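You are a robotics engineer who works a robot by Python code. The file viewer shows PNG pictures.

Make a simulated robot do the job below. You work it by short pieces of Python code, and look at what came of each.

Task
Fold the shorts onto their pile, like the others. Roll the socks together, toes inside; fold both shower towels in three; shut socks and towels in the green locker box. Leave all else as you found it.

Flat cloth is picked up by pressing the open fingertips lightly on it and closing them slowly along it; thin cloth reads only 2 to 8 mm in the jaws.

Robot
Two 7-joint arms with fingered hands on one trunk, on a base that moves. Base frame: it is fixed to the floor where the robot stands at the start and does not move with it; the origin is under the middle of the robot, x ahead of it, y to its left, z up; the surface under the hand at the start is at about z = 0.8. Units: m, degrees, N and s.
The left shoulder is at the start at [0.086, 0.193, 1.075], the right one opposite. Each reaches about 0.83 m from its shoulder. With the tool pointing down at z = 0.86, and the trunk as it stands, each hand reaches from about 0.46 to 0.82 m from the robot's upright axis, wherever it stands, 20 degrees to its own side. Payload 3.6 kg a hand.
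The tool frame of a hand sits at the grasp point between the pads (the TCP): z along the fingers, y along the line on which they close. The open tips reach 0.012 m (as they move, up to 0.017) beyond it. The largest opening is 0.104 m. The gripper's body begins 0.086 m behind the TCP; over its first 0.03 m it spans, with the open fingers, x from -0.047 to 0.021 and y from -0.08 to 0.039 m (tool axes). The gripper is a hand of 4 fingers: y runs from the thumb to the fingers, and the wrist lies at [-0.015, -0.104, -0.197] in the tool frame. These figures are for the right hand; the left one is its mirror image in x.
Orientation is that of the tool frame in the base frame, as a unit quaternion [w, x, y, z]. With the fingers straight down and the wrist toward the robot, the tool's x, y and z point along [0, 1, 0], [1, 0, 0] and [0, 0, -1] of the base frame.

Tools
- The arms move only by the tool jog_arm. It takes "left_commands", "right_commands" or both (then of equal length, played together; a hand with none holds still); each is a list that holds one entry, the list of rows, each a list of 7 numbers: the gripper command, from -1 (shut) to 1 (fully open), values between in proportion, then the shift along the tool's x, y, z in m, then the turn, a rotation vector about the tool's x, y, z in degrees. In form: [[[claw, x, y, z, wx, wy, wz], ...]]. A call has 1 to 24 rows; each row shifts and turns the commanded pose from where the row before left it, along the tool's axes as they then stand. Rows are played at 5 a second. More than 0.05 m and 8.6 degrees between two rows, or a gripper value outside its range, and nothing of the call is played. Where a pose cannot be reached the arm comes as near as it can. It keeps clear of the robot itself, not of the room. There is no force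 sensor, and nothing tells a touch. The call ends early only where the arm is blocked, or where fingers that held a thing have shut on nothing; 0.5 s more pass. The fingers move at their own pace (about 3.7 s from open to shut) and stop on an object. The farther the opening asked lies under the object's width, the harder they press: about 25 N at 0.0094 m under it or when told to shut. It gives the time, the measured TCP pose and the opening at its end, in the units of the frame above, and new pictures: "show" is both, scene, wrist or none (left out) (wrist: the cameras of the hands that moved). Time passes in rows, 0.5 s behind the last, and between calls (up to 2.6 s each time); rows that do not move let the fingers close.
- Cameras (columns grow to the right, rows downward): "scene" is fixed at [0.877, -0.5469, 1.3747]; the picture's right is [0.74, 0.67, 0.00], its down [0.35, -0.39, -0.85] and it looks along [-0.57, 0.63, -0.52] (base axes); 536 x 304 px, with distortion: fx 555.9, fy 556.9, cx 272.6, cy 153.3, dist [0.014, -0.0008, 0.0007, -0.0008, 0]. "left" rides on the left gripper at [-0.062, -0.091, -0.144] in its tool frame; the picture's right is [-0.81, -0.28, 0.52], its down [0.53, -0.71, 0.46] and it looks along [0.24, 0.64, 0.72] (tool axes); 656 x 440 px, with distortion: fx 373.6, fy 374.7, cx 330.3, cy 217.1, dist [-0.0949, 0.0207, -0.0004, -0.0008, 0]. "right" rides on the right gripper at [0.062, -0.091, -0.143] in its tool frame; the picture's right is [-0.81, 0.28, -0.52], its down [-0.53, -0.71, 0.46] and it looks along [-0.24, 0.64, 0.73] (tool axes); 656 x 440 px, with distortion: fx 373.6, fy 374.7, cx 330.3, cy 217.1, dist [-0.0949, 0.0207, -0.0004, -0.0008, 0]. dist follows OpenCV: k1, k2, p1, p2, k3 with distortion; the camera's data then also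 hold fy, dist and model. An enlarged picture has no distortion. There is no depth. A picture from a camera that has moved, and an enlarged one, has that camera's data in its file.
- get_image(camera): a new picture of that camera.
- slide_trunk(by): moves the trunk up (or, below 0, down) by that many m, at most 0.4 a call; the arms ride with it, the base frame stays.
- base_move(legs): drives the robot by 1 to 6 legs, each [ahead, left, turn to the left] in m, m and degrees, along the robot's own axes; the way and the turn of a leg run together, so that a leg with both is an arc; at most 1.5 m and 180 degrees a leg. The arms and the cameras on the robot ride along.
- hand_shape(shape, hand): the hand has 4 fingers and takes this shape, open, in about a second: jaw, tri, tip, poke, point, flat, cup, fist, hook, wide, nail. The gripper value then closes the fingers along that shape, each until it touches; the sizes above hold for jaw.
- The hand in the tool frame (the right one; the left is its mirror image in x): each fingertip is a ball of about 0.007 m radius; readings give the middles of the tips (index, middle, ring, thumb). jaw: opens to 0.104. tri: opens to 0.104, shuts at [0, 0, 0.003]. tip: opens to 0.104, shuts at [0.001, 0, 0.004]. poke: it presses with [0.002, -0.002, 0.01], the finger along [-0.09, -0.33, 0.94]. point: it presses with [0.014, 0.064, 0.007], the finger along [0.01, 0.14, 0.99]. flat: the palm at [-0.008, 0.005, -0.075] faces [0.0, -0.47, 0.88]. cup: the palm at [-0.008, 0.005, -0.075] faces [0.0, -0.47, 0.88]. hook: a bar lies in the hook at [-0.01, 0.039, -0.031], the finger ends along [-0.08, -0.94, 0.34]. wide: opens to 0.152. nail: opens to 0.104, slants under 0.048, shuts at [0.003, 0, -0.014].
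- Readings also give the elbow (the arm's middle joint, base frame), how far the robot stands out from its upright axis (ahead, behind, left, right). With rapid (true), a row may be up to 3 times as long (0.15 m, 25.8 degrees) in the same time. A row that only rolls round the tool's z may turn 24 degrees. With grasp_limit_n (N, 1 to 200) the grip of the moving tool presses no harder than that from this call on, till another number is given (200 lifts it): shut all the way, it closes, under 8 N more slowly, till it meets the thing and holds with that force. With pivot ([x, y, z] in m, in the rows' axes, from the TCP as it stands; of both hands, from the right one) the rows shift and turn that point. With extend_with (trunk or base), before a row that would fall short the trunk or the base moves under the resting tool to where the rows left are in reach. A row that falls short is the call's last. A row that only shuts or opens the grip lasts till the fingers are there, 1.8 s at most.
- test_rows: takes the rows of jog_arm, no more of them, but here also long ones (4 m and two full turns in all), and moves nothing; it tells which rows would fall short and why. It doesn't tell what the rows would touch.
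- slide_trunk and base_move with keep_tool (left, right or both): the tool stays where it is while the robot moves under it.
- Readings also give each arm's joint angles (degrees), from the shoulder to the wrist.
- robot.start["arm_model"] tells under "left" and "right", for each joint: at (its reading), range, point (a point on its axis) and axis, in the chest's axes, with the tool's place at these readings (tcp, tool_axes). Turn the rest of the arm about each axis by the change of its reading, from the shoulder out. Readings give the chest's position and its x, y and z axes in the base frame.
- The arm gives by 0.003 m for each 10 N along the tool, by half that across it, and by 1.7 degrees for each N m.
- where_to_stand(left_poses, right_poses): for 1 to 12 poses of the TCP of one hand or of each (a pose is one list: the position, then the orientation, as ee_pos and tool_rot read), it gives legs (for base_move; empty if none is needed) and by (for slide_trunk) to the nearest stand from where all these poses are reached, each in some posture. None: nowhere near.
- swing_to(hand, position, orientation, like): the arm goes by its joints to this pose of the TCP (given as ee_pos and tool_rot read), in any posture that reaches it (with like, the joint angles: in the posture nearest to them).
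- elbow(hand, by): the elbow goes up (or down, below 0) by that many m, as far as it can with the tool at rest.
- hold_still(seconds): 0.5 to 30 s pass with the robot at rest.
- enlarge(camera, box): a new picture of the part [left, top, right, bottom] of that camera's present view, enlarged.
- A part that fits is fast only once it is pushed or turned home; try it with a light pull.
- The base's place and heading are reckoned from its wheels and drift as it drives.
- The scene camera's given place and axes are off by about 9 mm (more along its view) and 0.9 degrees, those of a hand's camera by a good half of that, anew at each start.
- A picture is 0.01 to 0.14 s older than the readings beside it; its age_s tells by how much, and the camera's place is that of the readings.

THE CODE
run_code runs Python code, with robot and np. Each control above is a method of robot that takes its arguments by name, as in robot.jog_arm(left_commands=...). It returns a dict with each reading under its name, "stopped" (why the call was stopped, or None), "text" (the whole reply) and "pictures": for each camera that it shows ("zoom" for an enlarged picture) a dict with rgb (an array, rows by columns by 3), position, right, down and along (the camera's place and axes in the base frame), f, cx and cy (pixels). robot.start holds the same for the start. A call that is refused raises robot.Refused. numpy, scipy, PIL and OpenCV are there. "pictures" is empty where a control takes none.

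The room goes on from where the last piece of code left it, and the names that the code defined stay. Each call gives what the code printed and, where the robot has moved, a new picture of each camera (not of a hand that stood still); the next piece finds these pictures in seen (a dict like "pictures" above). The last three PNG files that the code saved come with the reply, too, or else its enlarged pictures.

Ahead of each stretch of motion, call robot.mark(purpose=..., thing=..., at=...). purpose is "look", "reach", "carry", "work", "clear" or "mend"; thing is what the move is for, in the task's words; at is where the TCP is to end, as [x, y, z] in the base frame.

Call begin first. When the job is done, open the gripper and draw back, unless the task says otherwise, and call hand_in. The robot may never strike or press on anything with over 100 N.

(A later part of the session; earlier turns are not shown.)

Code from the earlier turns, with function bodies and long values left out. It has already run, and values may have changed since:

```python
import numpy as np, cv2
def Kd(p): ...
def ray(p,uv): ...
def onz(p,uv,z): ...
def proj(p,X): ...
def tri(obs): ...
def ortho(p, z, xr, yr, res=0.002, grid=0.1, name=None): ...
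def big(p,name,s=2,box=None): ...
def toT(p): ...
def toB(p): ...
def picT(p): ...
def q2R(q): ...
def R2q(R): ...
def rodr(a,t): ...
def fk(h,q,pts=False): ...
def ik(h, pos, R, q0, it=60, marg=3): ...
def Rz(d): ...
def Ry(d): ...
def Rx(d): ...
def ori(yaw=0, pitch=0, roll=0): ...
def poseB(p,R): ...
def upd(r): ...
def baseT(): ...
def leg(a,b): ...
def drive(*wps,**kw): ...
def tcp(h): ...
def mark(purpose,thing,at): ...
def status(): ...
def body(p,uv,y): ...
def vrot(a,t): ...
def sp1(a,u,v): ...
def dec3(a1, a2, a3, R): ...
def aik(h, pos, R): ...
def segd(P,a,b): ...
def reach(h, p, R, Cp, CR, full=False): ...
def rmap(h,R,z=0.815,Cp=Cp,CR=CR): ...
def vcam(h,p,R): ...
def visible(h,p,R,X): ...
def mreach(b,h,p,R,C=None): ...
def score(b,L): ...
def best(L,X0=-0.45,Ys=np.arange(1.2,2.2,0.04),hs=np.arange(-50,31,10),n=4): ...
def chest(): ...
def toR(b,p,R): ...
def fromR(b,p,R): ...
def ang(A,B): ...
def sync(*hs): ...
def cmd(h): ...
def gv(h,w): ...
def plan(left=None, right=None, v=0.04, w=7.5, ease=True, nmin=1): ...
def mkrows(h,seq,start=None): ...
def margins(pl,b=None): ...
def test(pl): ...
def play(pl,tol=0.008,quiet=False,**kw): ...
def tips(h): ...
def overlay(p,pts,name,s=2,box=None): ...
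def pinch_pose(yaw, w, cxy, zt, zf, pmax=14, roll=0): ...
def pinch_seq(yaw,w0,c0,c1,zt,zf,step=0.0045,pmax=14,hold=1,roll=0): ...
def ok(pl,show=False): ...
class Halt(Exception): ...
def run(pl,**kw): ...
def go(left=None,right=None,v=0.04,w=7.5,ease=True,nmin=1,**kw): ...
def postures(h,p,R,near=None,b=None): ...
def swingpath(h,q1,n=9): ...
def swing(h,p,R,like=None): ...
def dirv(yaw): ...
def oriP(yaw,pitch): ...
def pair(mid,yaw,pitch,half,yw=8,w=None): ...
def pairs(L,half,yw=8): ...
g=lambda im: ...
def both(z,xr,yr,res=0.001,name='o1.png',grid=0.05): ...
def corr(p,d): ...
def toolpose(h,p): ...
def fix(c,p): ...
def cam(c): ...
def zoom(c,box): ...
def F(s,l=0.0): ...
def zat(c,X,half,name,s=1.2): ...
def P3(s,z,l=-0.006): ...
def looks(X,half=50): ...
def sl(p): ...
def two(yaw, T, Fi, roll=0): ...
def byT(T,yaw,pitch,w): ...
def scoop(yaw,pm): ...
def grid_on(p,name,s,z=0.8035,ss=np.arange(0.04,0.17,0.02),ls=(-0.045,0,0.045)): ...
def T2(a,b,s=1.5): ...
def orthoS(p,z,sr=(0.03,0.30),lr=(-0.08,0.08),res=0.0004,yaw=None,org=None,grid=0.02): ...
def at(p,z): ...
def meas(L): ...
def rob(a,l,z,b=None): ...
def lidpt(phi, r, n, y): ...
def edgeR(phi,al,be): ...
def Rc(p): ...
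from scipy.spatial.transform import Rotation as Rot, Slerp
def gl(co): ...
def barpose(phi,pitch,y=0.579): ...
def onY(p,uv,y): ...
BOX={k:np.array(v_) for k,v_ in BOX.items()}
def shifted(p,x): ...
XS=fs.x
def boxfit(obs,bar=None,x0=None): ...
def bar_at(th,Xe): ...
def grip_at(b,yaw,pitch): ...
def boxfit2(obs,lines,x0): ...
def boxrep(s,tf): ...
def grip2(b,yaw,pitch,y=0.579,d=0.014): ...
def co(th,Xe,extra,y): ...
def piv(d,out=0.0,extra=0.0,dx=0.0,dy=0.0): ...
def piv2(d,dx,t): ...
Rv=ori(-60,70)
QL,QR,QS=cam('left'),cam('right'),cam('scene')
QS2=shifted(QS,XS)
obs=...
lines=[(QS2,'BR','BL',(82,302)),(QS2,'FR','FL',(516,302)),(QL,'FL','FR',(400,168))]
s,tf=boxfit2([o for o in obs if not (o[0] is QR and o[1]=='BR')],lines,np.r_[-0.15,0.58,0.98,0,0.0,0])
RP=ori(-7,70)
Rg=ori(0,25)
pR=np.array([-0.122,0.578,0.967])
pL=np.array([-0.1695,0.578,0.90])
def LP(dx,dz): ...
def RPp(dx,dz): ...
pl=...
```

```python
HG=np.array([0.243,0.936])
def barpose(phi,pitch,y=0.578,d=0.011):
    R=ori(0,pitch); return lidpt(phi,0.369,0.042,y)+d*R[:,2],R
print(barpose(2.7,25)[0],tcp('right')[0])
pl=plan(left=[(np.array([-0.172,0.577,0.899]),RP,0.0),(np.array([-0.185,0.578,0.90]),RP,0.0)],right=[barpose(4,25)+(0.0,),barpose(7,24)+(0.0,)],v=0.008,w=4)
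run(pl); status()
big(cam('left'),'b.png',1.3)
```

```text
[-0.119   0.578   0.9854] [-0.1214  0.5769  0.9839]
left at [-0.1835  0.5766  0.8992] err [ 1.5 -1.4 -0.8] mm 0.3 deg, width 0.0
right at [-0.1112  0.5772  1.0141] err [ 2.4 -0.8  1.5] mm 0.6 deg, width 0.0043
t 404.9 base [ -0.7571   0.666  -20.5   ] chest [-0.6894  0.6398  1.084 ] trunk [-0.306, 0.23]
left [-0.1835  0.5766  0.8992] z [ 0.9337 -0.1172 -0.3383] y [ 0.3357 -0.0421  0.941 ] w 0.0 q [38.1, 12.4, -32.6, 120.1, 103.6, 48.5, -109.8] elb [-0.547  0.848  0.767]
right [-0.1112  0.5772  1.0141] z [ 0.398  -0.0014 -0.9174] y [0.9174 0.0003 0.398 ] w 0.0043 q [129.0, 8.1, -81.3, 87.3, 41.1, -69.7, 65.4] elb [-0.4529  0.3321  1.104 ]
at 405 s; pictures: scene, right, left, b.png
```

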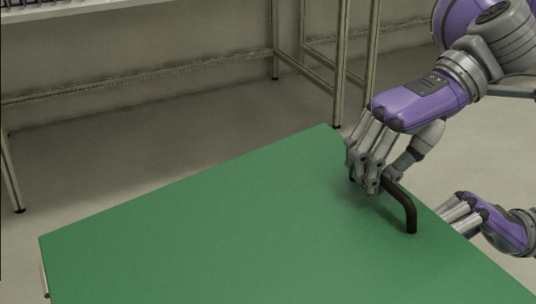

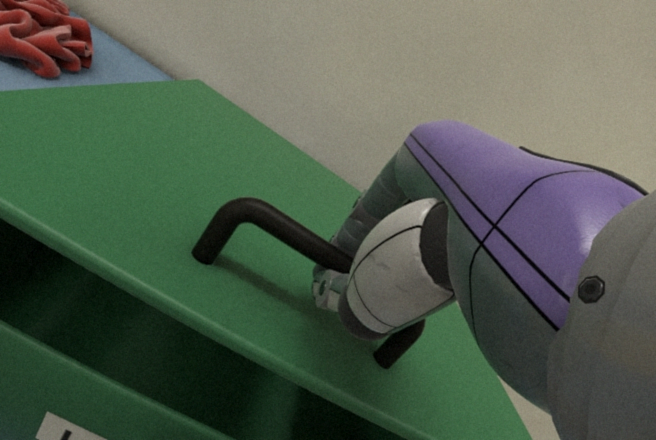

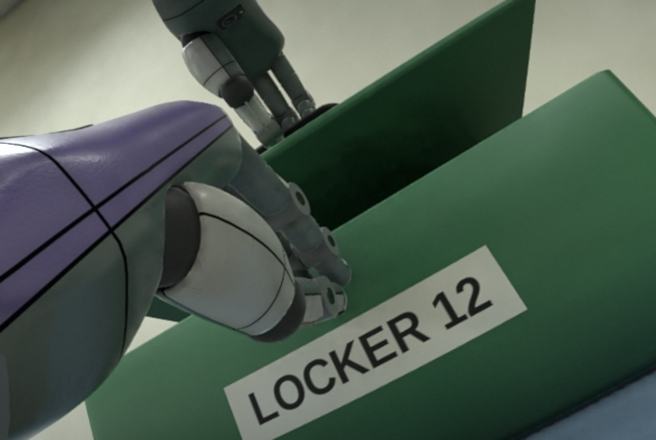

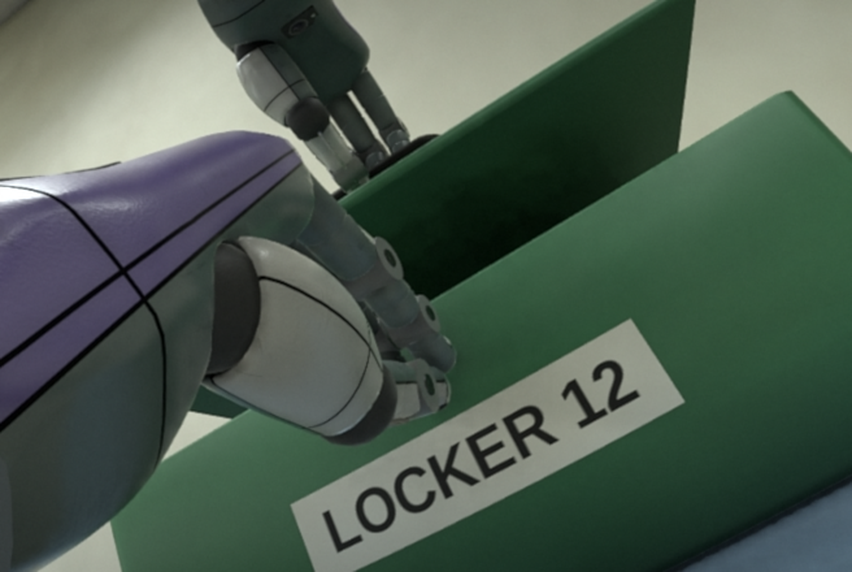

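```python
sync('left')
Re=edgeR(48,0,18)
sl_=Slerp([0,1],Rot.from_matrix([Rv,Re]))
lw=[(np.array([-0.215,0.66,0.905]),ori(-40,70),0.01),(np.array([-0.220,0.78,0.945]),Rv,0.025),(np.array([-0.185,0.845,1.04]),sl_(0.5).as_matrix(),0.04),(np.array([-0.135,0.84,1.117]),Re,0.045)]
rw=[barpose(ph,pt)+(0.0,) for ph,pt in ((10,23),(13,22),(17,21),(20,20))]
pl=plan(left=lw,right=rw,v=0.04,w=8); okk=ok(pl,True)
if okk:
    run(pl); status()
    drive((-0.572,0.666,-20.5),keep_tool='right'); status()
```

```text
left 16 rows, margins [21, 16, 13, 12, 14, 14, 16, 21, 25, 34, 37, 38, 38, 38, 39, 39]
right 16 rows, margins [31, 31, 31, 31, 30, 30, 29, 29, 28, 28, 27, 27, 26, 25, 25, 24]
left at [-0.1321  0.8405  1.1161] err [ 2.9  0.5 -0.9] mm 0.6 deg, width 0.0433
right at [-0.081   0.5767  1.0919] err [ 4.6 -1.3  0.6] mm 0.9 deg, width 0.0012
t 408.6 base [ -0.7571   0.666  -20.5   ] chest [-0.6896  0.64    1.0873] trunk [-0.306, 0.23]
left [-0.1321  0.8405  1.1161] z [ 0.225  -0.9522  0.2067] y [0.7141 0.3055 0.6299] w 0.0433 q [38.2, 42.1, 29.1, 103.9, 140.2, -30.3, -15.3] elb [-0.4945  1.0077  0.857 ]
right [-0.081   0.5767  1.0919] z [ 0.3281  0.0019 -0.9446] y [0.9446 0.0001 0.3281] w 0.0012 q [136.5, 0.1, -75.4, 66.4, 54.3, -69.7, 49.7] elb [-0.4465  0.376   1.151 ]
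legs [[0.173, 0.065, 0.0]] base [ -0.5709   0.6668 -20.2   ]
t 413.0 base [ -0.5709   0.6668 -20.2   ] chest [-0.5056  0.641   1.0876] trunk [-0.306, 0.23]
left [0.0514 0.8422 1.1156] z [ 0.2266 -0.952   0.2059] y [0.7127 0.3061 0.6312] w 0.0433 q [38.1, 42.0, 29.2, 103.9, 140.3, -30.4, -15.4] elb [-0.3107  1.0086  0.856 ]
right [-0.0829  0.5771  1.0925] z [ 0.3297  0.0041 -0.9441] y [ 0.9441 -0.0003  0.3297] w 0.0012 q [138.7, 17.7, -71.1, 116.0, 57.7, -92.4, 74.9] elb [-0.3047  0.2903  1.164 ]
at 413 s; pictures: scene, right, left
```

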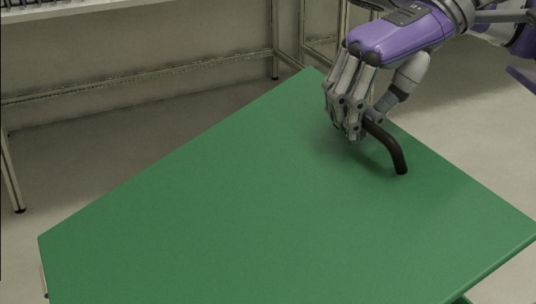

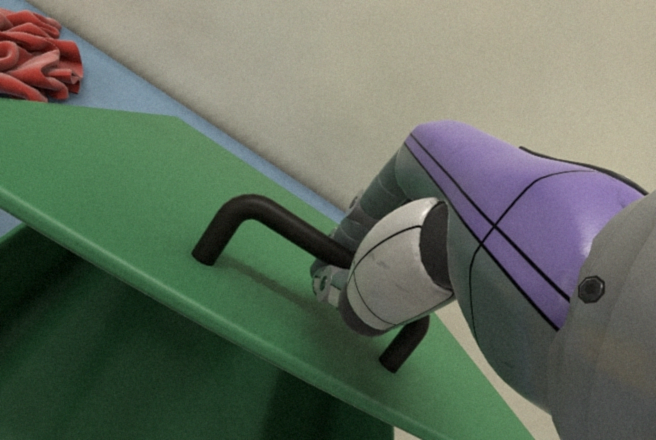

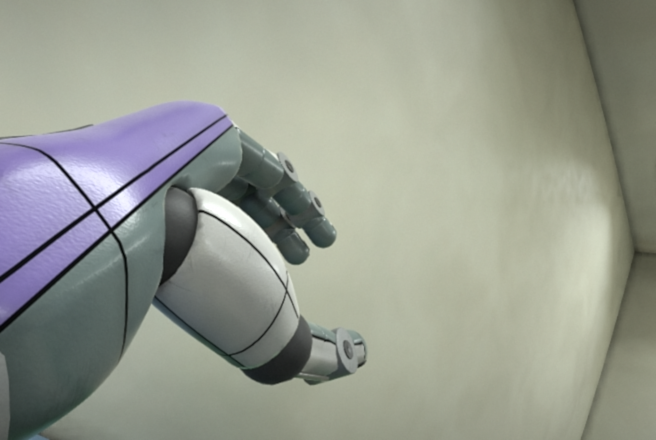

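```python
QR,QS=cam('right'),cam('scene'); QS2=shifted(QS,XS)
obs=[(QR,'fL',(204,257)),(QR,'fR',(388,366)),(QR,'BL',(176,116)),(QS2,'BR',(37.5,238)),(QS2,'fL',(401.5,171)),(QS2,'FR',(308,65.5))]
lines=[(QS2,'BR','BL',(52,302)),(QR,'FL','BL',(0,97)),(QS2,'FR','FL',(535,226))]
s,tf=boxfit2(obs,lines,np.r_[-0.09,0.58,1.1,0,0.35,0])
print(np.round(s.x,4),np.round(s.fun,1),np.round(Rot.from_rotvec(s.x[3:]).as_euler('ZXY',degrees=True),1))
for nm,P_ in (('hinge L',(0.242,0.70,0.936)),('hinge R',(0.242,0.44,0.936)),('BL',BOX['BL']),('FL',BOX['FL'])): print(nm,np.round(tf(s.x,np.array(P_)),4))
pc,Rcur=tcp('right')[:2]; print('bar in tool',np.round(Rcur.T@(s.x[:3]-pc),4))
```

```text
[-0.0817  0.5885  1.1112  0.0001  0.3888 -0.0157] [-1.3  0.5  1.6 -0.3 -0.   0.7 -0.1 -0.  -1.5  0.9  0.8  0.9 -1.   0.6
  1.1] [-0.9 -0.2 22.3]
hinge L [0.2456 0.7039 0.9321]
hinge R [0.2416 0.444  0.9328]
BL [0.2433 0.763  0.9397]
FL [-0.1278  0.7691  1.0917]
bar in tool [ 0.0115  0.0072 -0.0172]
at 413 s; pictures: none, as the robot has not moved
```

```python
HG=np.array([0.2436,0.935])
def barpose(phi,pitch,y=0.577,bt=(0,0.006,-0.0165)):
    R=ori(0,pitch); return lidpt(phi,0.3685,0.0425,y)-R@np.array(bt),R
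print(barpose(22.3,19.3)[0],tcp('right')[0])
sync('left')
mark('work','locker box lid',barpose(48,9)[0])
pl=plan(right=[barpose(ph,pt)+(0.0,) for ph,pt in ((28,17),(35,14),(42,11),(48,9))],v=0.022,w=6)
if ok(pl,True): run(pl); status()
big(cam('left'),'b.png',1.5)
```

```text
[-0.0814  0.577   1.0966] [-0.0829  0.5771  1.0925]
right 15 rows, margins [27, 30, 32, 29, 28, 26, 26, 25, 23, 24, 22, 22, 22, 20, 18]
TEST: right hand would fall short: row 2, 3, 4, 5, 6, 7, 8, 9 (row 2: the arm would meet the robot's body; short by 0.012 m and 0.0 degrees; the last pose is in reach with the trunk moved by 0.1 m; with extend_with the robot looks for a place from which the rows are in reach)
right fingertips at the last pose, as now bent (base frame): [[0.591, -0.058, 1.218], [0.58, -0.046, 1.22], [0.564, -0.044, 1.221], [0.59, -0.05, 1.222]]
at 413 s; pictures: scene, b.png
```

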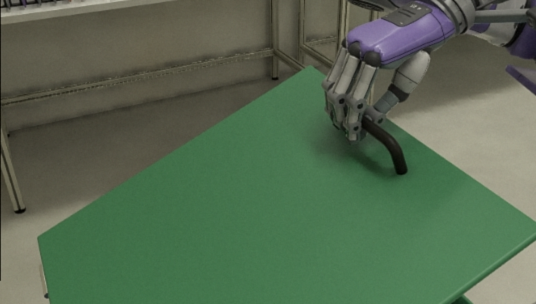

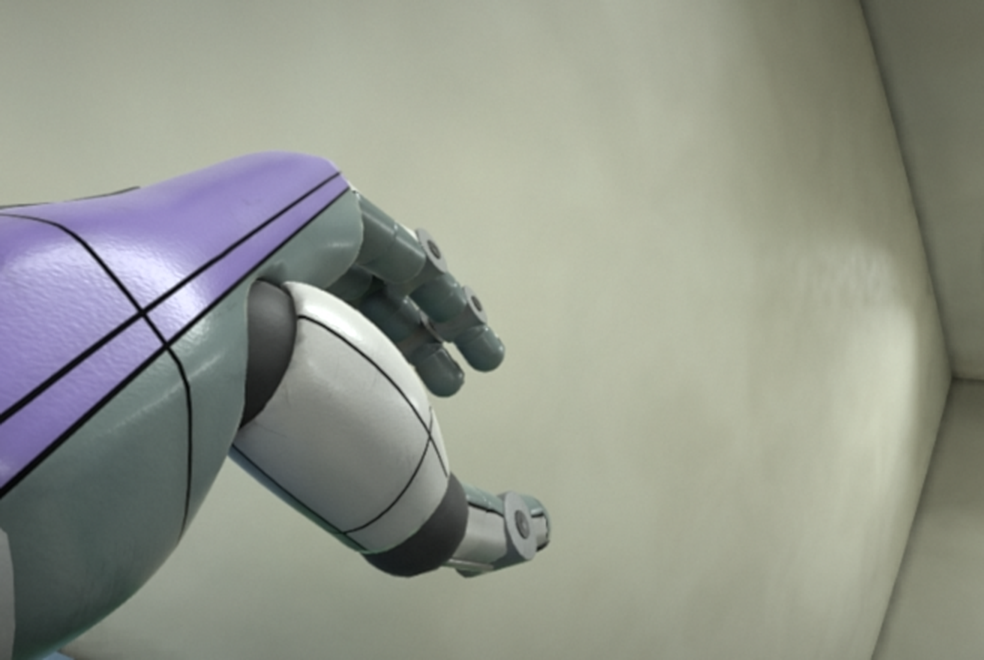

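```python
for pts in ([(25,13),(31,10),(39,9),(48,8)],[(23.5,11),(30,7),(39,7),(48,8)]):
    pl=plan(right=[barpose(ph,pt)+(0.0,) for ph,pt in pts],v=0.022,w=6)
    if ok(pl,True):
        run(pl); status(); break
big(cam('left'),'b.png',1.5)
```

```text
right 16 rows, margins [27, 30, 32, 29, 27, 25, 25, 24, 24, 22, 22, 21, 21, 21, 19, 17]
TEST: right hand would fall short: row 2, 3, 4, 5, 6, 7, 8, 9, 12 (row 2: the arm would meet the robot's body; short by 0.014 m and 0.0 degrees; the last pose is in reach with the trunk moved by 0.1 m; with extend_with the robot looks for a place from which the rows are in reach)
right fingertips at the last pose, as now bent (base frame): [[0.591, -0.058, 1.218], [0.58, -0.046, 1.22], [0.564, -0.044, 1.221], [0.59, -0.05, 1.222]]
right 17 rows, margins [27, 30, 32, 29, 26, 25, 24, 24, 24, 23, 21, 21, 21, 20, 21, 19, 17]
TEST: right hand would fall short: row 2, 3, 4, 5, 6, 7, 8, 11 (row 2: the arm would meet the robot's body; short by 0.013 m and 0.0 degrees; the last pose is in reach with the trunk moved by 0.1 m; with extend_with the robot looks for a place from which the rows are in reach)
right fingertips at the last pose, as now bent (base frame): [[0.591, -0.058, 1.218], [0.58, -0.046, 1.22], [0.564, -0.044, 1.221], [0.591, -0.05, 1.222]]
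at 413 s; pictures: scene, b.png
```

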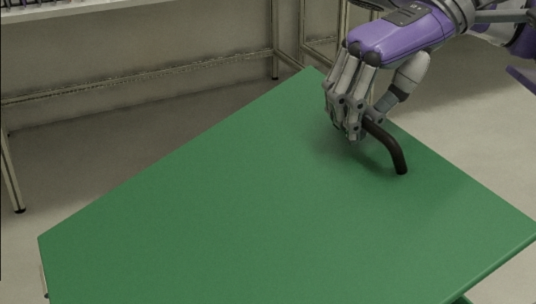

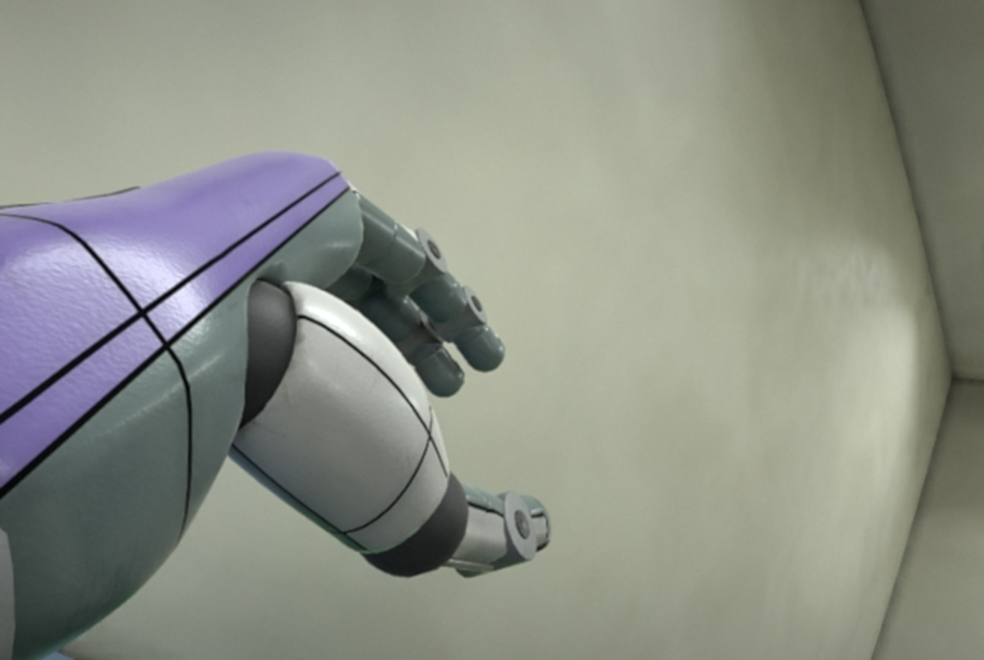

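```python
r=robot.elbow(hand='right',by=0.07); upd(r); print(r['stopped']); status()
pl=plan(right=[barpose(ph,pt)+(0.0,) for ph,pt in [(25,15),(31,11),(39,9),(48,8)]],v=0.022,w=6)
if ok(pl,True):
    run(pl); status()
big(cam('left'),'b.png',1.5)
```

```text
None
t 413.9 base [ -0.5709   0.6668 -20.2   ] chest [-0.5061  0.6415  1.0879] trunk [-0.306, 0.23]
left [0.0508 0.8427 1.1159] z [ 0.2287 -0.951   0.208 ] y [0.712  0.3091 0.6305] w 0.0433 q [38.1, 41.9, 29.2, 103.9, 140.3, -30.4, -15.5] elb [-0.3107  1.0086  0.857 ]
right [-0.0833  0.5772  1.0915] z [ 0.33    0.0022 -0.944 ] y [0.944  0.0001 0.33  ] w 0.0012 q [155.0, 20.7, -87.8, 116.2, 66.2, -77.5, 83.0] elb [-0.3423  0.2883  1.234 ]
right 16 rows, margins [27, 31, 32, 29, 27, 25, 25, 24, 25, 22, 23, 21, 21, 21, 19, 17]
TEST: right hand would fall short: row 2, 3, 4, 5, 6, 7, 8, 9, 10, 11, 12, 14 (row 2: the arm would meet the robot's body; short by 0.018 m and 0.0 degrees; the last pose is in reach with the trunk moved by 0.1 m; with extend_with the robot looks for a place from which the rows are in reach)
right fingertips at the last pose, as now bent (base frame): [[0.591, -0.058, 1.218], [0.58, -0.046, 1.22], [0.564, -0.044, 1.221], [0.591, -0.05, 1.222]]
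at 414 s; pictures: scene, b.png
```

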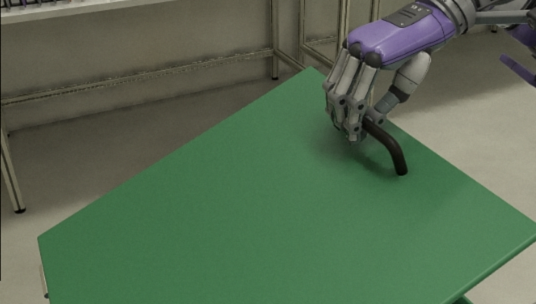

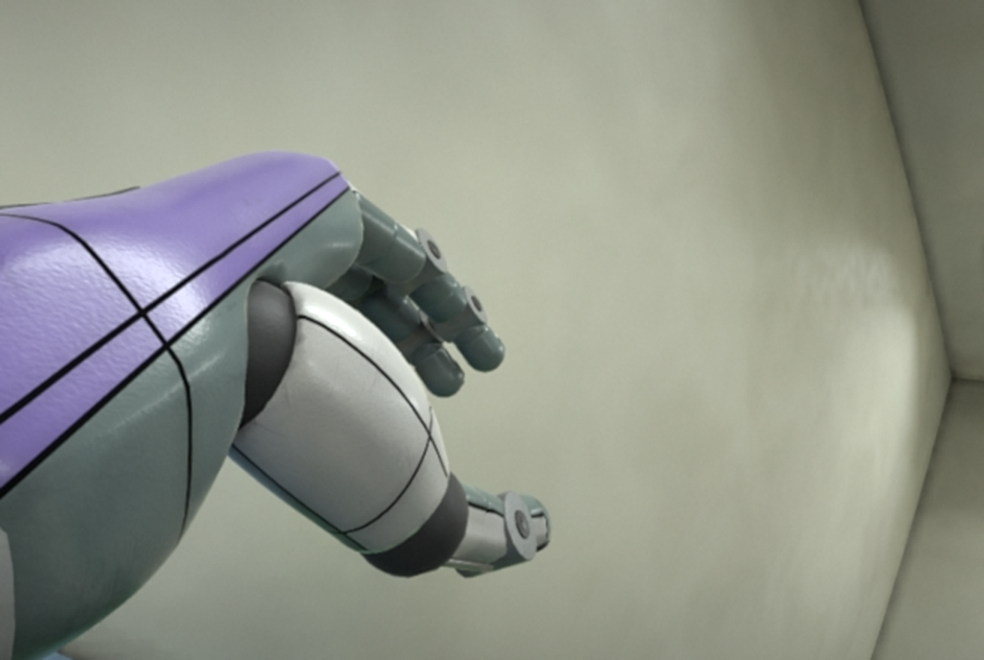

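```python
pc,Rcur=tcp('right')[:2]
def probe(d,rv=(0,0,0),g=-1):
    row=[g]+list(Rcur.T@np.array(d,float))+list(rv)
    r=robot.test_rows(right_commands=[[row]]); print(d,rv,g,'->',r['text'][:330].replace('\n',' | '))
probe((0,0,0)); probe((0,0,0.02)); probe((0.02,0,0)); probe((0.01,0,0.02)); probe((0.03,0,0.05)); probe((0.11,0,0.13)); probe((0,0,0),(-8,0,0)); probe((0,0,0),(8,0,0))
print(np.round(np.array(pl['right'][:3] if not isinstance(pl['right'][0],tuple) else [x[0] for x in pl['right'][:4]]),4))
```

```text
(0, 0, 0) (0, 0, 0) -1 -> every row is in reach | right fingertips at the last pose, as now bent (base frame): [[0.57, -0.13, 1.091], [0.559, -0.118, 1.091], [0.543, -0.116, 1.092], [0.571, -0.122, 1.093]]
(0, 0, 0.02) (0, 0, 0) -1 -> every row is in reach | right fingertips at the last pose, as now bent (base frame): [[0.57, -0.13, 1.111], [0.559, -0.118, 1.111], [0.543, -0.116, 1.112], [0.571, -0.122, 1.113]]
(0.02, 0, 0) (0, 0, 0) -1 -> every row is in reach | right fingertips at the last pose, as now bent (base frame): [[0.563, -0.149, 1.091], [0.553, -0.137, 1.091], [0.536, -0.135, 1.092], [0.564, -0.14, 1.093]]
(0.01, 0, 0.02) (0, 0, 0) -1 -> every row is in reach | right fingertips at the last pose, as now bent (base frame): [[0.567, -0.139, 1.111], [0.556, -0.127, 1.111], [0.54, -0.126, 1.112], [0.567, -0.131, 1.113]]
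(0.03, 0, 0.05) (0, 0, 0) -1 -> every row is in reach | right fingertips at the last pose, as now bent (base frame): [[0.56, -0.158, 1.141], [0.549, -0.146, 1.141], [0.533, -0.144, 1.142], [0.561, -0.15, 1.143]]
(0.11, 0, 0.13) (0, 0, 0) -1 -> every row is in reach | right fingertips at the last pose, as now bent (base frame): [[0.532, -0.233, 1.221], [0.522, -0.221, 1.221], [0.506, -0.219, 1.222], [0.533, -0.225, 1.223]]
(0, 0, 0) (-8, 0, 0) -1 -> every row is in reach | right fingertips at the last pose, as now bent (base frame): [[0.57, -0.13, 1.092], [0.559, -0.118, 1.092], [0.543, -0.116, 1.093], [0.571, -0.121, 1.093]]
(0, 0, 0) (8, 0, 0) -1 -> every row is in reach | right fingertips at the last pose, as now bent (base frame): [[0.57, -0.13, 1.089], [0.559, -0.118, 1.091], [0.543, -0.116, 1.091], [0.571, -0.122, 1.093]]
[[ 0.0777  0.5817  1.0914]
 [ 0.0369  0.5806  1.092 ]
 [ 0.0033  0.5797  1.0931]
 [-0.0235  0.5789  1.0949]]
at 414 s; pictures: scene
```

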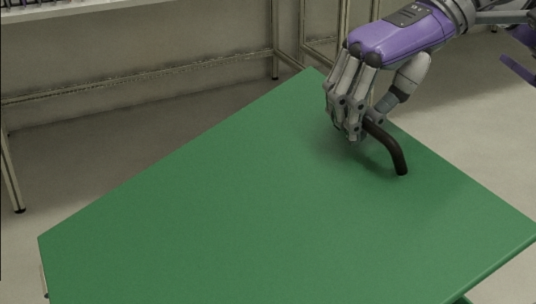

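```python
sync('left','right')
_drive0=drive
def drive(*a,**k):
    r_=_drive0(*a,**k); sync('left','right'); return r_
pl=plan(right=[barpose(ph,pt)+(0.0,) for ph,pt in [(28,17),(35,14),(42,11),(48,9)]],v=0.022,w=6)
if ok(pl,True):
    run(pl); status()
big(cam('left'),'b.png',1.5)
```

```text
right 9 rows, margins [24, 25, 23, 24, 22, 22, 22, 20, 18]
right at [0.0264 0.5745 1.2191] err [ 1.1 -2.5 -1. ] mm 0.5 deg, width 0.0016
t 416.1 base [ -0.5709   0.6668 -20.2   ] chest [-0.5053  0.6408  1.0872] trunk [-0.306, 0.23]
left [0.0516 0.8418 1.1155] z [ 0.2266 -0.952   0.2059] y [0.7127 0.3061 0.6312] w 0.0433 q [38.1, 42.0, 29.2, 103.9, 140.3, -30.3, -15.4] elb [-0.3107  1.0086  0.856 ]
right [0.0264 0.5745 1.2191] z [ 0.1492  0.004  -0.9888] y [ 0.9888 -0.      0.1492] w 0.0016 q [158.0, -1.9, -77.7, 53.0, 83.1, -82.6, 38.8] elb [-0.3046  0.4042  1.255 ]
at 416 s; pictures: scene, right, b.png
```

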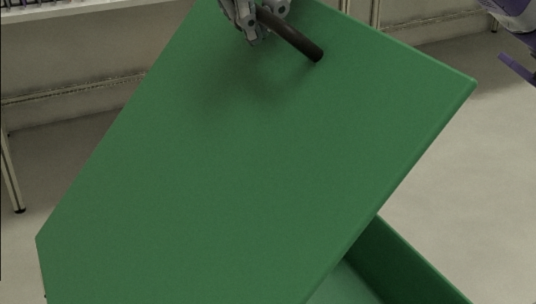

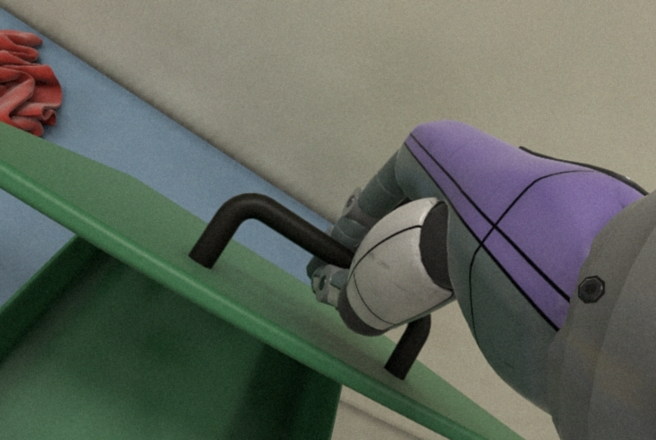

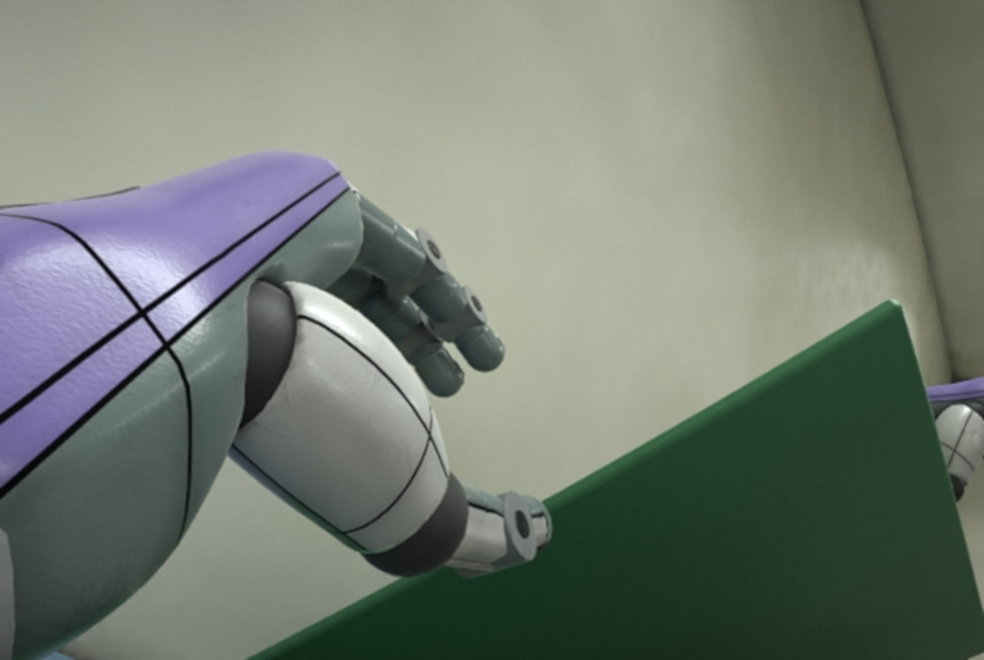

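```python
QL,QR,QS=cam('left'),cam('right'),cam('scene'); QS2=shifted(QS,XS)
obs=[(QR,'fL',(201,261)),(QR,'fR',(395,372)),(QL,'FL',(894/1.5,299/1.5)),(QS2,'BR',(35,239)),(QS2,'fL',(317,57)),(QS2,'FL',(476,80))]
lines=[(QS2,'BR','BL',(47,302)),(QL,'FL','BL',(250/1.5,659/1.5)),(QS2,'BR','FR',(194,0))]
s,tf=boxfit2(obs,lines,np.r_[0.02,0.58,1.23,0,0.84,0])
print(np.round(s.x,4),np.round(s.fun,1),np.round(Rot.from_rotvec(s.x[3:]).as_euler('ZXY',degrees=True),1))
for nm,P_ in (('hinge L',(0.242,0.70,0.936)),('hinge R',(0.242,0.44,0.936)),('edge',(0.242-0.265,0.759,0.938)),('FL',BOX['FL'])): print(nm,np.round(tf(s.x,np.array(P_)),4))
print(lidpt(48,0.265,0.002,0.766))
```

```text
[ 0.0312  0.5873  1.2373 -0.0091  0.8564 -0.0043] [-3.7  0.9  1.2 -0.3  1.4 -2.1 -1.4  0.3 -0.4  0.1 -4.8 -0.2  0.3  0.7
  0.3] [-0.  -0.6 49.1]
hinge L [0.2413 0.7052 0.9299]
hinge R [0.2412 0.4453 0.9324]
edge [0.0692 0.7662 1.1308]
FL [-0.0208  0.7673  1.2407]
[0.0678 0.766  1.1333]
at 416 s; pictures: none, as the robot has not moved
```

```python
PH=48.5
def edgepose(ph,r=0.265,be=18,y=0.744): return lidpt(ph,r,0.002,y),edgeR(ph,0,be)
pe,Re=edgepose(PH)
mark('reach','locker box lid',pe)
pl=plan(left=[(pe-0.04*Re[:,2]+0.004*Re[:,1],Re,0.045),(pe,Re,0.036)],v=0.02,w=6)
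if ok(pl,True):
    run(pl); run(plan(left=[(pe,Re,0.0)]*2,ease=False)); status(); print(tips('left'))
arc=[edgepose(ph,be=be)+(0.0,) for ph,be in ((55,18),(65,20),(75,22),(85,25),(95,28),(105,30))]
print([round(mreach(baseT(),'left',p_,R_,chest())) for p_,R_,_ in arc])
```

```text
left 7 rows, margins [39, 38, 37, 36, 35, 35, 35]
left at [0.0698 0.7447 1.1352] err [0.3 0.7 0.4] mm 0.3 deg, width 0.0359
left at [0.0693 0.7438 1.135 ] err [-0.2 -0.2  0.2] mm 0.4 deg, width 0.0113
t 421.7 base [ -0.5709   0.6668 -20.2   ] chest [-0.5053  0.6408  1.0872] trunk [-0.306, 0.23]
left [0.0693 0.7438 1.135 ] z [ 0.2264 -0.9521  0.2056] y [0.711  0.3058 0.6332] w 0.0113 q [48.9, 42.8, 10.6, 108.6, 132.6, -14.4, -12.6] elb [-0.27    0.9904  0.866 ]
right [0.0269 0.5748 1.2194] z [ 0.1534  0.0028 -0.9882] y [0.9882 0.0001 0.1534] w 0.0016 q [158.0, -1.8, -77.7, 53.1, 83.1, -82.4, 38.8] elb [-0.3046  0.4042  1.255 ]
[[0.074  0.7434 1.1459]
 [0.0849 0.7454 1.1341]
 [0.0964 0.7472 1.1226]
 [0.0645 0.7407 1.1306]]
[37, 41, 49, 59, 65, 45]
at 422 s; pictures: scene, left
```

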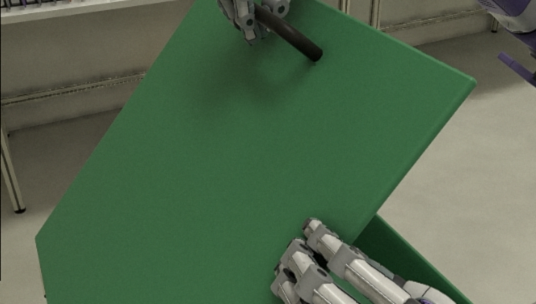

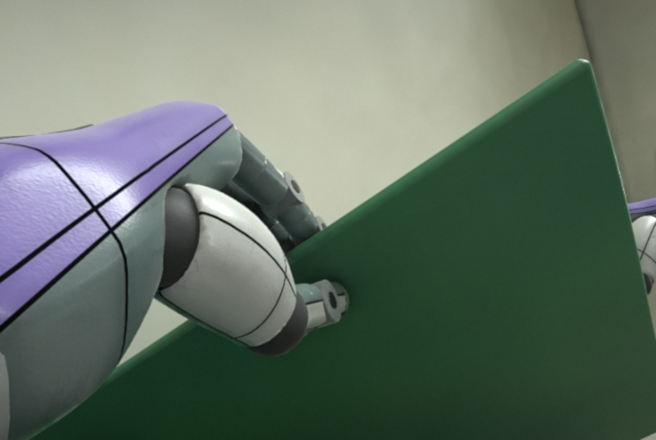

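```python
import inspect
print(status())
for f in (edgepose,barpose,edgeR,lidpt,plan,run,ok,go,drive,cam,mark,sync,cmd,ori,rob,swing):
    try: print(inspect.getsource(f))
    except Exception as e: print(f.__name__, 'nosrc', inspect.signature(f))
ps=cam('scene'); pl_=cam('left'); pr_=cam('right')
big(ps,'s.png',2); big(pl_,'l.png',1); big(pr_,'r.png',1)
```

```text
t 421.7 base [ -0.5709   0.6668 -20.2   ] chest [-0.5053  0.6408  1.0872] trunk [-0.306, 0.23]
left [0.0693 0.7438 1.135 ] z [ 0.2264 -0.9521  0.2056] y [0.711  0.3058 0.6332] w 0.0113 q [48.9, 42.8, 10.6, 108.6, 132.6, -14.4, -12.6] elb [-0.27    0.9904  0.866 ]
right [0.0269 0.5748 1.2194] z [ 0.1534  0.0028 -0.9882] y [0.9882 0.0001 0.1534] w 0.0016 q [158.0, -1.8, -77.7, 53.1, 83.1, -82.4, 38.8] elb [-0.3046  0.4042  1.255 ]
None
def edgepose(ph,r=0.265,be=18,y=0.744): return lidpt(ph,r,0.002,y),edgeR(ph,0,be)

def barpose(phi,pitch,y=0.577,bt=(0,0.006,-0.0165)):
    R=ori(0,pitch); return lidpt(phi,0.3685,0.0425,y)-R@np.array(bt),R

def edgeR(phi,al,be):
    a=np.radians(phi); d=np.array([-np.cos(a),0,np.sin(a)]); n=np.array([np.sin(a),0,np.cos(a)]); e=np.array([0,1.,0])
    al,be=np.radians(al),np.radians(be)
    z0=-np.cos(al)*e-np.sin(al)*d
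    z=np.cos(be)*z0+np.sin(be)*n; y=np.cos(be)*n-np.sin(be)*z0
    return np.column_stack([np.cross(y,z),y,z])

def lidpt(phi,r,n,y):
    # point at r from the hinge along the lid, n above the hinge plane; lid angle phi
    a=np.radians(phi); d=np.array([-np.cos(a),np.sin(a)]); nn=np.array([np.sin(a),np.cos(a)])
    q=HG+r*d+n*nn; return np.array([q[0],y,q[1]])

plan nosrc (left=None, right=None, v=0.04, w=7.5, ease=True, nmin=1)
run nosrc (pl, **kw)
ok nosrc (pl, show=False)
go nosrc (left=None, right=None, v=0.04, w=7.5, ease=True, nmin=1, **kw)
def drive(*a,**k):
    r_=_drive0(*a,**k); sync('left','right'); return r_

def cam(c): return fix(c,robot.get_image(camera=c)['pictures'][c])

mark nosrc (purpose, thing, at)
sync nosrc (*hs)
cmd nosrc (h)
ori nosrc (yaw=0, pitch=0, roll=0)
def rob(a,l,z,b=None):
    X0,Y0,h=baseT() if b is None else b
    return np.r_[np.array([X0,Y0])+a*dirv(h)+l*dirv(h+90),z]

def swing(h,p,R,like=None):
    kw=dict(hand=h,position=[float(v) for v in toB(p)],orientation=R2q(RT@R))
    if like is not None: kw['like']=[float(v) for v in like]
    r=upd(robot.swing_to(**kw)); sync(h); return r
at 422 s; pictures: s.png, l.png, r.png
```

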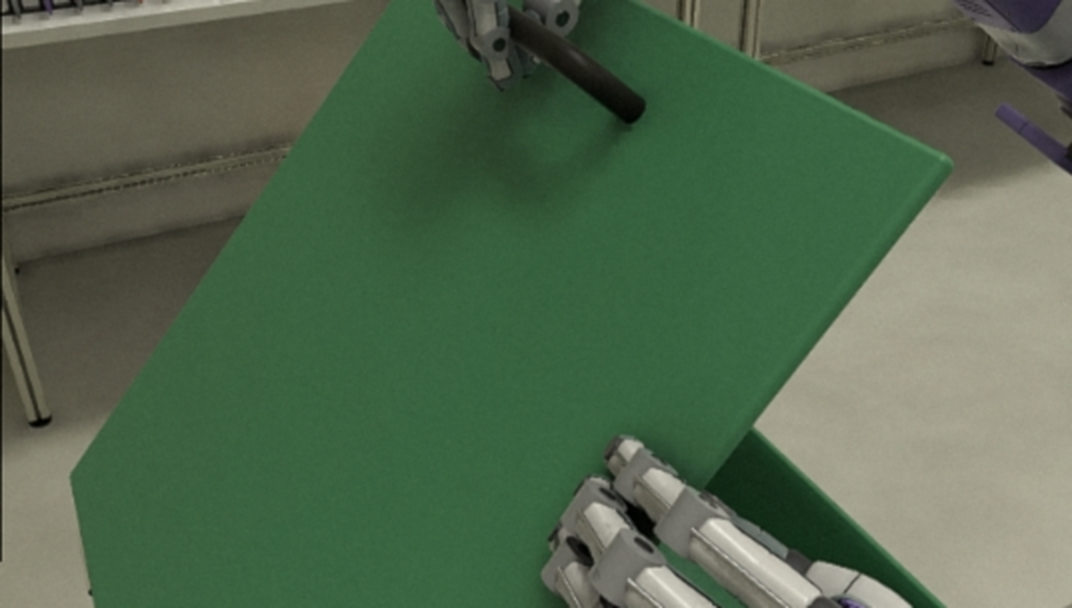

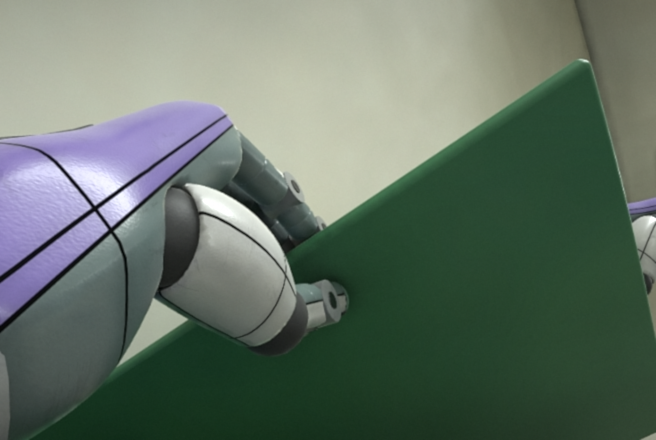

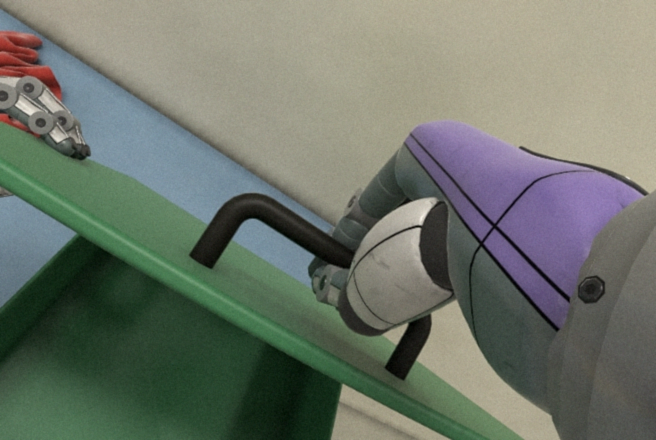

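```python
sync('right')
p0,R0_,w0_=cmd('right') if len(cmd('right'))==3 else (None,None,None)
print(cmd('right')); print(cmd('left'))
Rr=ori(0,9); pr=tcp('right')[0] if isinstance(tcp('right'),tuple) else tcp('right')
print(pr)
wp=[(pr+Rr@np.array([0,0.010,-0.002]),Rr,0.036),(pr+Rr@np.array([0,0.014,-0.06]),Rr,0.04),(np.array([-0.10,0.53,1.30]),ori(-5,5),0.05)]
pl=plan(right=wp); print(ok(pl,True))
```

```text
(array([0.0269, 0.5748, 1.2194]), array([[-0.0005,  0.9882,  0.1534],
       [ 1.    ,  0.0001,  0.0028],
       [ 0.0027,  0.1534, -0.9882]]))
(array([0.0695, 0.744 , 1.1348]), array([[ 0.6626,  0.7123,  0.2314],
       [-0.    ,  0.309 , -0.9511],
       [-0.749 ,  0.6302,  0.2048]]))
[0.0269 0.5748 1.2194]
right 14 rows, margins [17, 17, 17, 17, 16, 16, 16, 16, 9, -99, 8, 10, 7, 7]
TEST: right hand would fall short: row 10 (row 10: the arm would meet the robot's body; short by 0.021 m and 1.0 degrees; another posture of the arm reaches the last pose; with extend_with the robot looks for a place from which the rows are in reach)
right fingertips at the last pose, as now bent (base frame): [[0.534, -0.097, 1.297], [0.525, -0.083, 1.299], [0.507, -0.079, 1.3], [0.535, -0.089, 1.302]]
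False
at 422 s; pictures: scene
```

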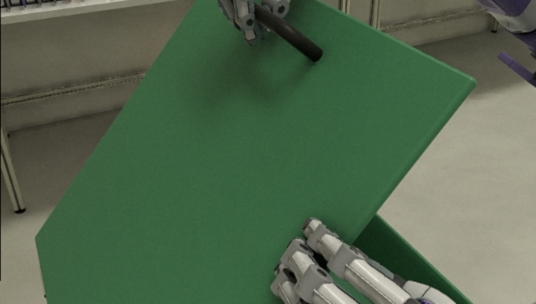

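```python
for last in [(np.array([-0.07,0.45,1.30]),ori(-5,35),0.05),(np.array([-0.07,0.45,1.30]),ori(10,45),0.05),(np.array([-0.09,0.42,1.295]),ori(-10,50),0.05)]:
    wp=[(pr+Rr@np.array([0,0.010,-0.002]),Rr,0.036),(pr+Rr@np.array([0,0.016,-0.055]),ori(0,16),0.04),last,(rob(0.46,-0.2,1.15),ori(-20,15),0.06)]
    pl=plan(right=wp); print(ok(pl,True))
print(rob(0.46,-0.2,1.15))
```

```text
right 20 rows, margins [17, 17, 17, 17, 16, 16, 16, 16, 15, 20, 20, 20, 22, 18, 18, 15, 17, 22, 20, 17]
True
right 20 rows, margins [17, 17, 17, 17, 16, 16, 16, 16, 15, 23, 27, 29, 35, 30, 25, 23, 21, 24, 20, 17]
True
right 20 rows, margins [17, 17, 17, 17, 16, 16, 16, 15, 16, 21, 22, 23, 24, 23, 20, 20, 20, 22, 19, 17]
TEST: right hand would fall short: row 15, 16, 17 (row 15: the arm would meet the robot's body; short by 0.012 m and 2.0 degrees; another posture of the arm reaches the last pose; with extend_with the robot looks for a place from which the rows are in reach)
right fingertips at the last pose, as now bent (base frame): [[0.371, 0.076, 1.149], [0.365, 0.092, 1.15], [0.349, 0.101, 1.151], [0.374, 0.085, 1.153]]
False
[-0.2082  0.3202  1.15  ]
at 422 s; pictures: scene
```

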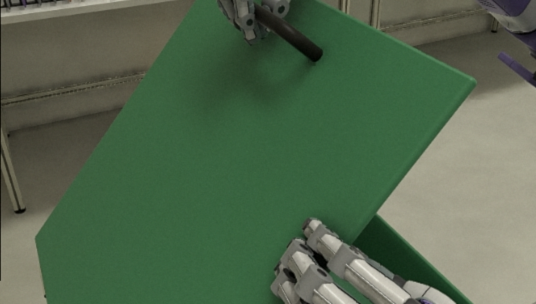

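```python
wp=[(pr+Rr@np.array([0,0.010,-0.002]),Rr,0.036),(pr+Rr@np.array([0,0.016,-0.055]),ori(0,16),0.04),(np.array([-0.07,0.45,1.30]),ori(10,45),0.05)]
pl=plan(right=wp)
if ok(pl):
    mark('clear','green locker box lid handle',wp[-1][0])
    # let the fingers open before pulling out
    pl0=plan(right=wp[:1],nmin=5,v=0.003); r=run(pl0); print(r['stopped'],tcp('right'))
    pl=plan(right=wp[1:]); r=run(pl); print(r['stopped'])
status()
```

```text
right at [0.0345 0.5775 1.2255] err [-2.   2.7  2.6] mm 0.2 deg, width 0.0355
Traceback (most recent call last):
  File "code209", line 6, in <module>
    pl0=plan(right=wp[:1],nmin=5,v=0.003); r=run(pl0); print(r['stopped'],tcp('right'))
                                                             ~^^^^^^^^^^^
TypeError: 'NoneType' object is not subscriptable
at 424 s; pictures: scene, right
```

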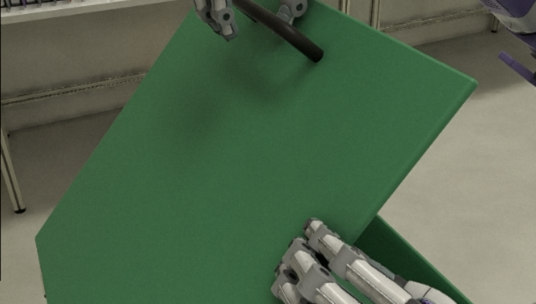

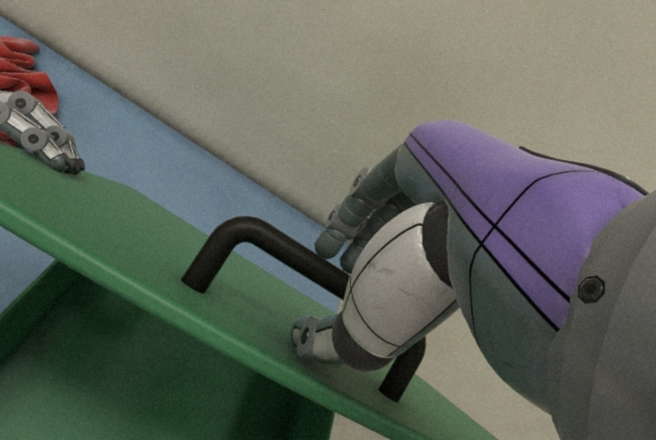

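```python
pl=plan(right=wp[1:])
if ok(pl): run(pl)
status()
```

```text
right at [-0.0723  0.4519  1.3005] err [-2.3  1.9  0.5] mm 0.3 deg, width 0.0495
t 426.8 base [ -0.5709   0.6668 -20.2   ] chest [-0.5061  0.6415  1.0877] trunk [-0.306, 0.23]
left [0.0688 0.7441 1.1351] z [ 0.2228 -0.9526  0.2072] y [0.7115 0.3042 0.6334] w 0.0105 q [49.0, 42.6, 10.6, 108.5, 132.5, -14.5, -12.7] elb [-0.2697  0.9894  0.866 ]
right [-0.0723  0.4519  1.3005] z [ 0.6969  0.1209 -0.7069] y [0.6955 0.1267 0.7073] w 0.0495 q [146.4, 39.6, -59.0, 107.0, 65.0, -66.4, 46.2] elb [-0.4011  0.2073  1.188 ]
at 427 s; pictures: scene, right
```

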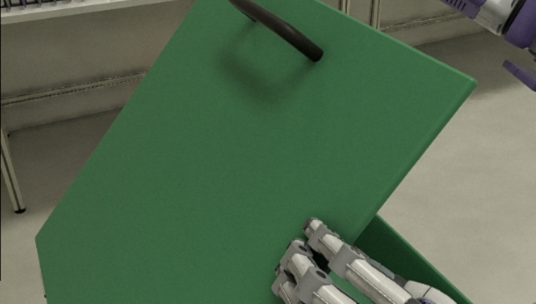

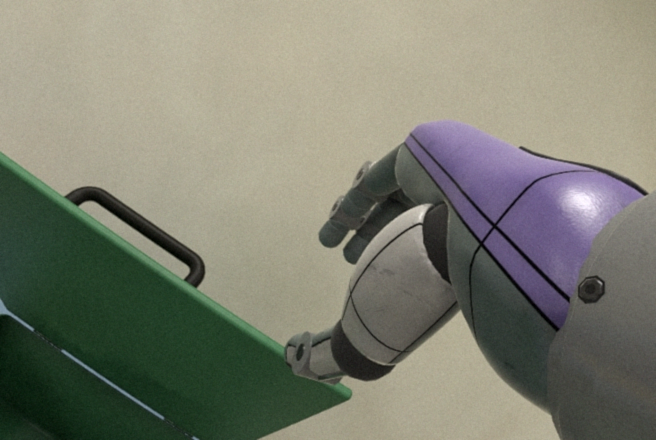

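```python
L=[edgepose(ph,be=be)+(0.0,) for ph,be in [(55,18),(62,19),(70,21),(78,23),(88,26)]]
pa=np.array([-0.0723,0.4519,1.3005]); pb=rob(0.46,-0.17,1.10)
Rw=[]
for k,(t,yw,pt) in enumerate([(0.2,5,38),(0.4,-1,28),(0.6,-7,18),(0.8,-14,7),(1.0,-20,-5)]):
    p=pa+(pb-pa)*np.array([min(1,t*1.3),min(1,t*1.3),t]); Rw.append((p,ori(yw,pt),0.06))
pl=plan(left=L,right=Rw,v=0.03,w=6)
if ok(pl,True):
    mark('work','green locker box lid',L[-1][0]); run(pl)
status()
```

```text
left 12 rows, margins [35, 36, 37, 38, 40, 43, 45, 48, 51, 55, 60, 63]
right 12 rows, margins [33, 31, 29, 27, 24, 23, 23, 23, 23, 23, 21, 20]
left at [0.2356 0.7419 1.2024] err [-0.8 -2.1  2.5] mm 0.7 deg, width 0.0101
right at [-0.1996  0.3499  1.1   ] err [-1.8  1.5  0. ] mm 0.5 deg, width 0.0577
t 430.3 base [ -0.5709   0.6668 -20.2   ] chest [-0.506   0.6403  1.0866] trunk [-0.306, 0.23]
left [0.2356 0.7419 1.2024] z [ 0.4278 -0.9036  0.0214] y [0.903  0.4283 0.033 ] w 0.0101 q [165.6, 59.5, -132.7, 80.3, 164.4, 6.5, 35.1] elb [-0.1994  1.0097  1.178 ]
right [-0.1996  0.3499  1.1   ] z [-0.074   0.0279 -0.9969] y [ 0.9373 -0.3396 -0.0791] w 0.0577 q [146.0, 51.8, -69.0, 116.9, 90.0, -104.2, 63.8] elb [-0.4518  0.174   1.165 ]
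at 430 s; pictures: scene, right, left
```

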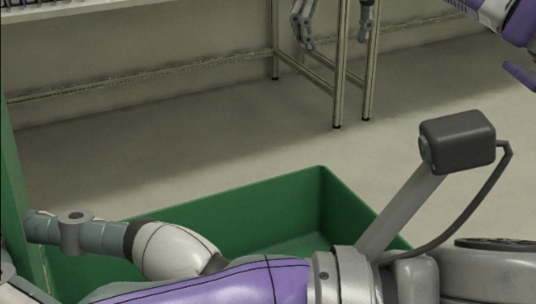

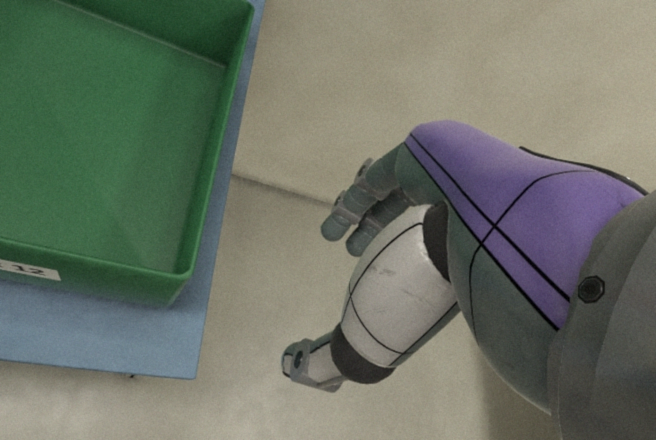

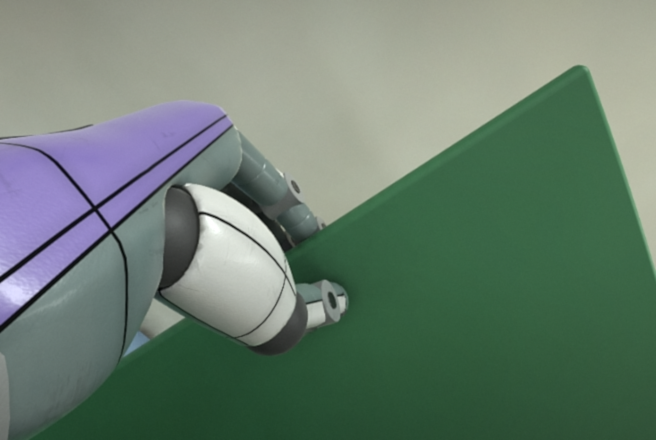

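```python
pr0=cam('right'); ps0=cam('scene')
L=[edgepose(ph,be=be)+(0.0,) for ph,be in [(94,28),(99,29)]]
pl=plan(left=L,v=0.012,w=3)
if ok(pl,True):
    mark('work','green locker box lid',L[-1][0]); run(pl)
status()
pr1=cam('right')
import cv2
from PIL import Image
d=np.abs(pr1['rgb'].astype(int)-pr0['rgb'].astype(int)).sum(2)
Image.fromarray(np.clip(d*2,0,255).astype('uint8')).save('d.png')
```

```text
left 6 rows, margins [64, 68, 67, 64, 62, 60]
left at [0.2855 0.7425 1.1999] err [-1.6 -1.5  3.5] mm 0.7 deg, width 0.0105
t 431.8 base [ -0.5709   0.6668 -20.2   ] chest [-0.506   0.6403  1.0866] trunk [-0.306, 0.23]
left [0.2855 0.7425 1.1999] z [ 0.4729 -0.8786 -0.0665] y [ 0.8686  0.4775 -0.1323] w 0.0105 q [166.7, 45.4, -145.0, 62.3, 164.8, -5.0, 53.7] elb [-0.1778  0.9505  1.215 ]
right [-0.1996  0.3498  1.1   ] z [-0.074   0.0279 -0.9969] y [ 0.9373 -0.3396 -0.0791] w 0.0577 q [146.0, 51.8, -69.0, 116.9, 90.0, -104.2, 63.8] elb [-0.4518  0.174   1.165 ]
at 432 s; pictures: scene, left, d.png
```

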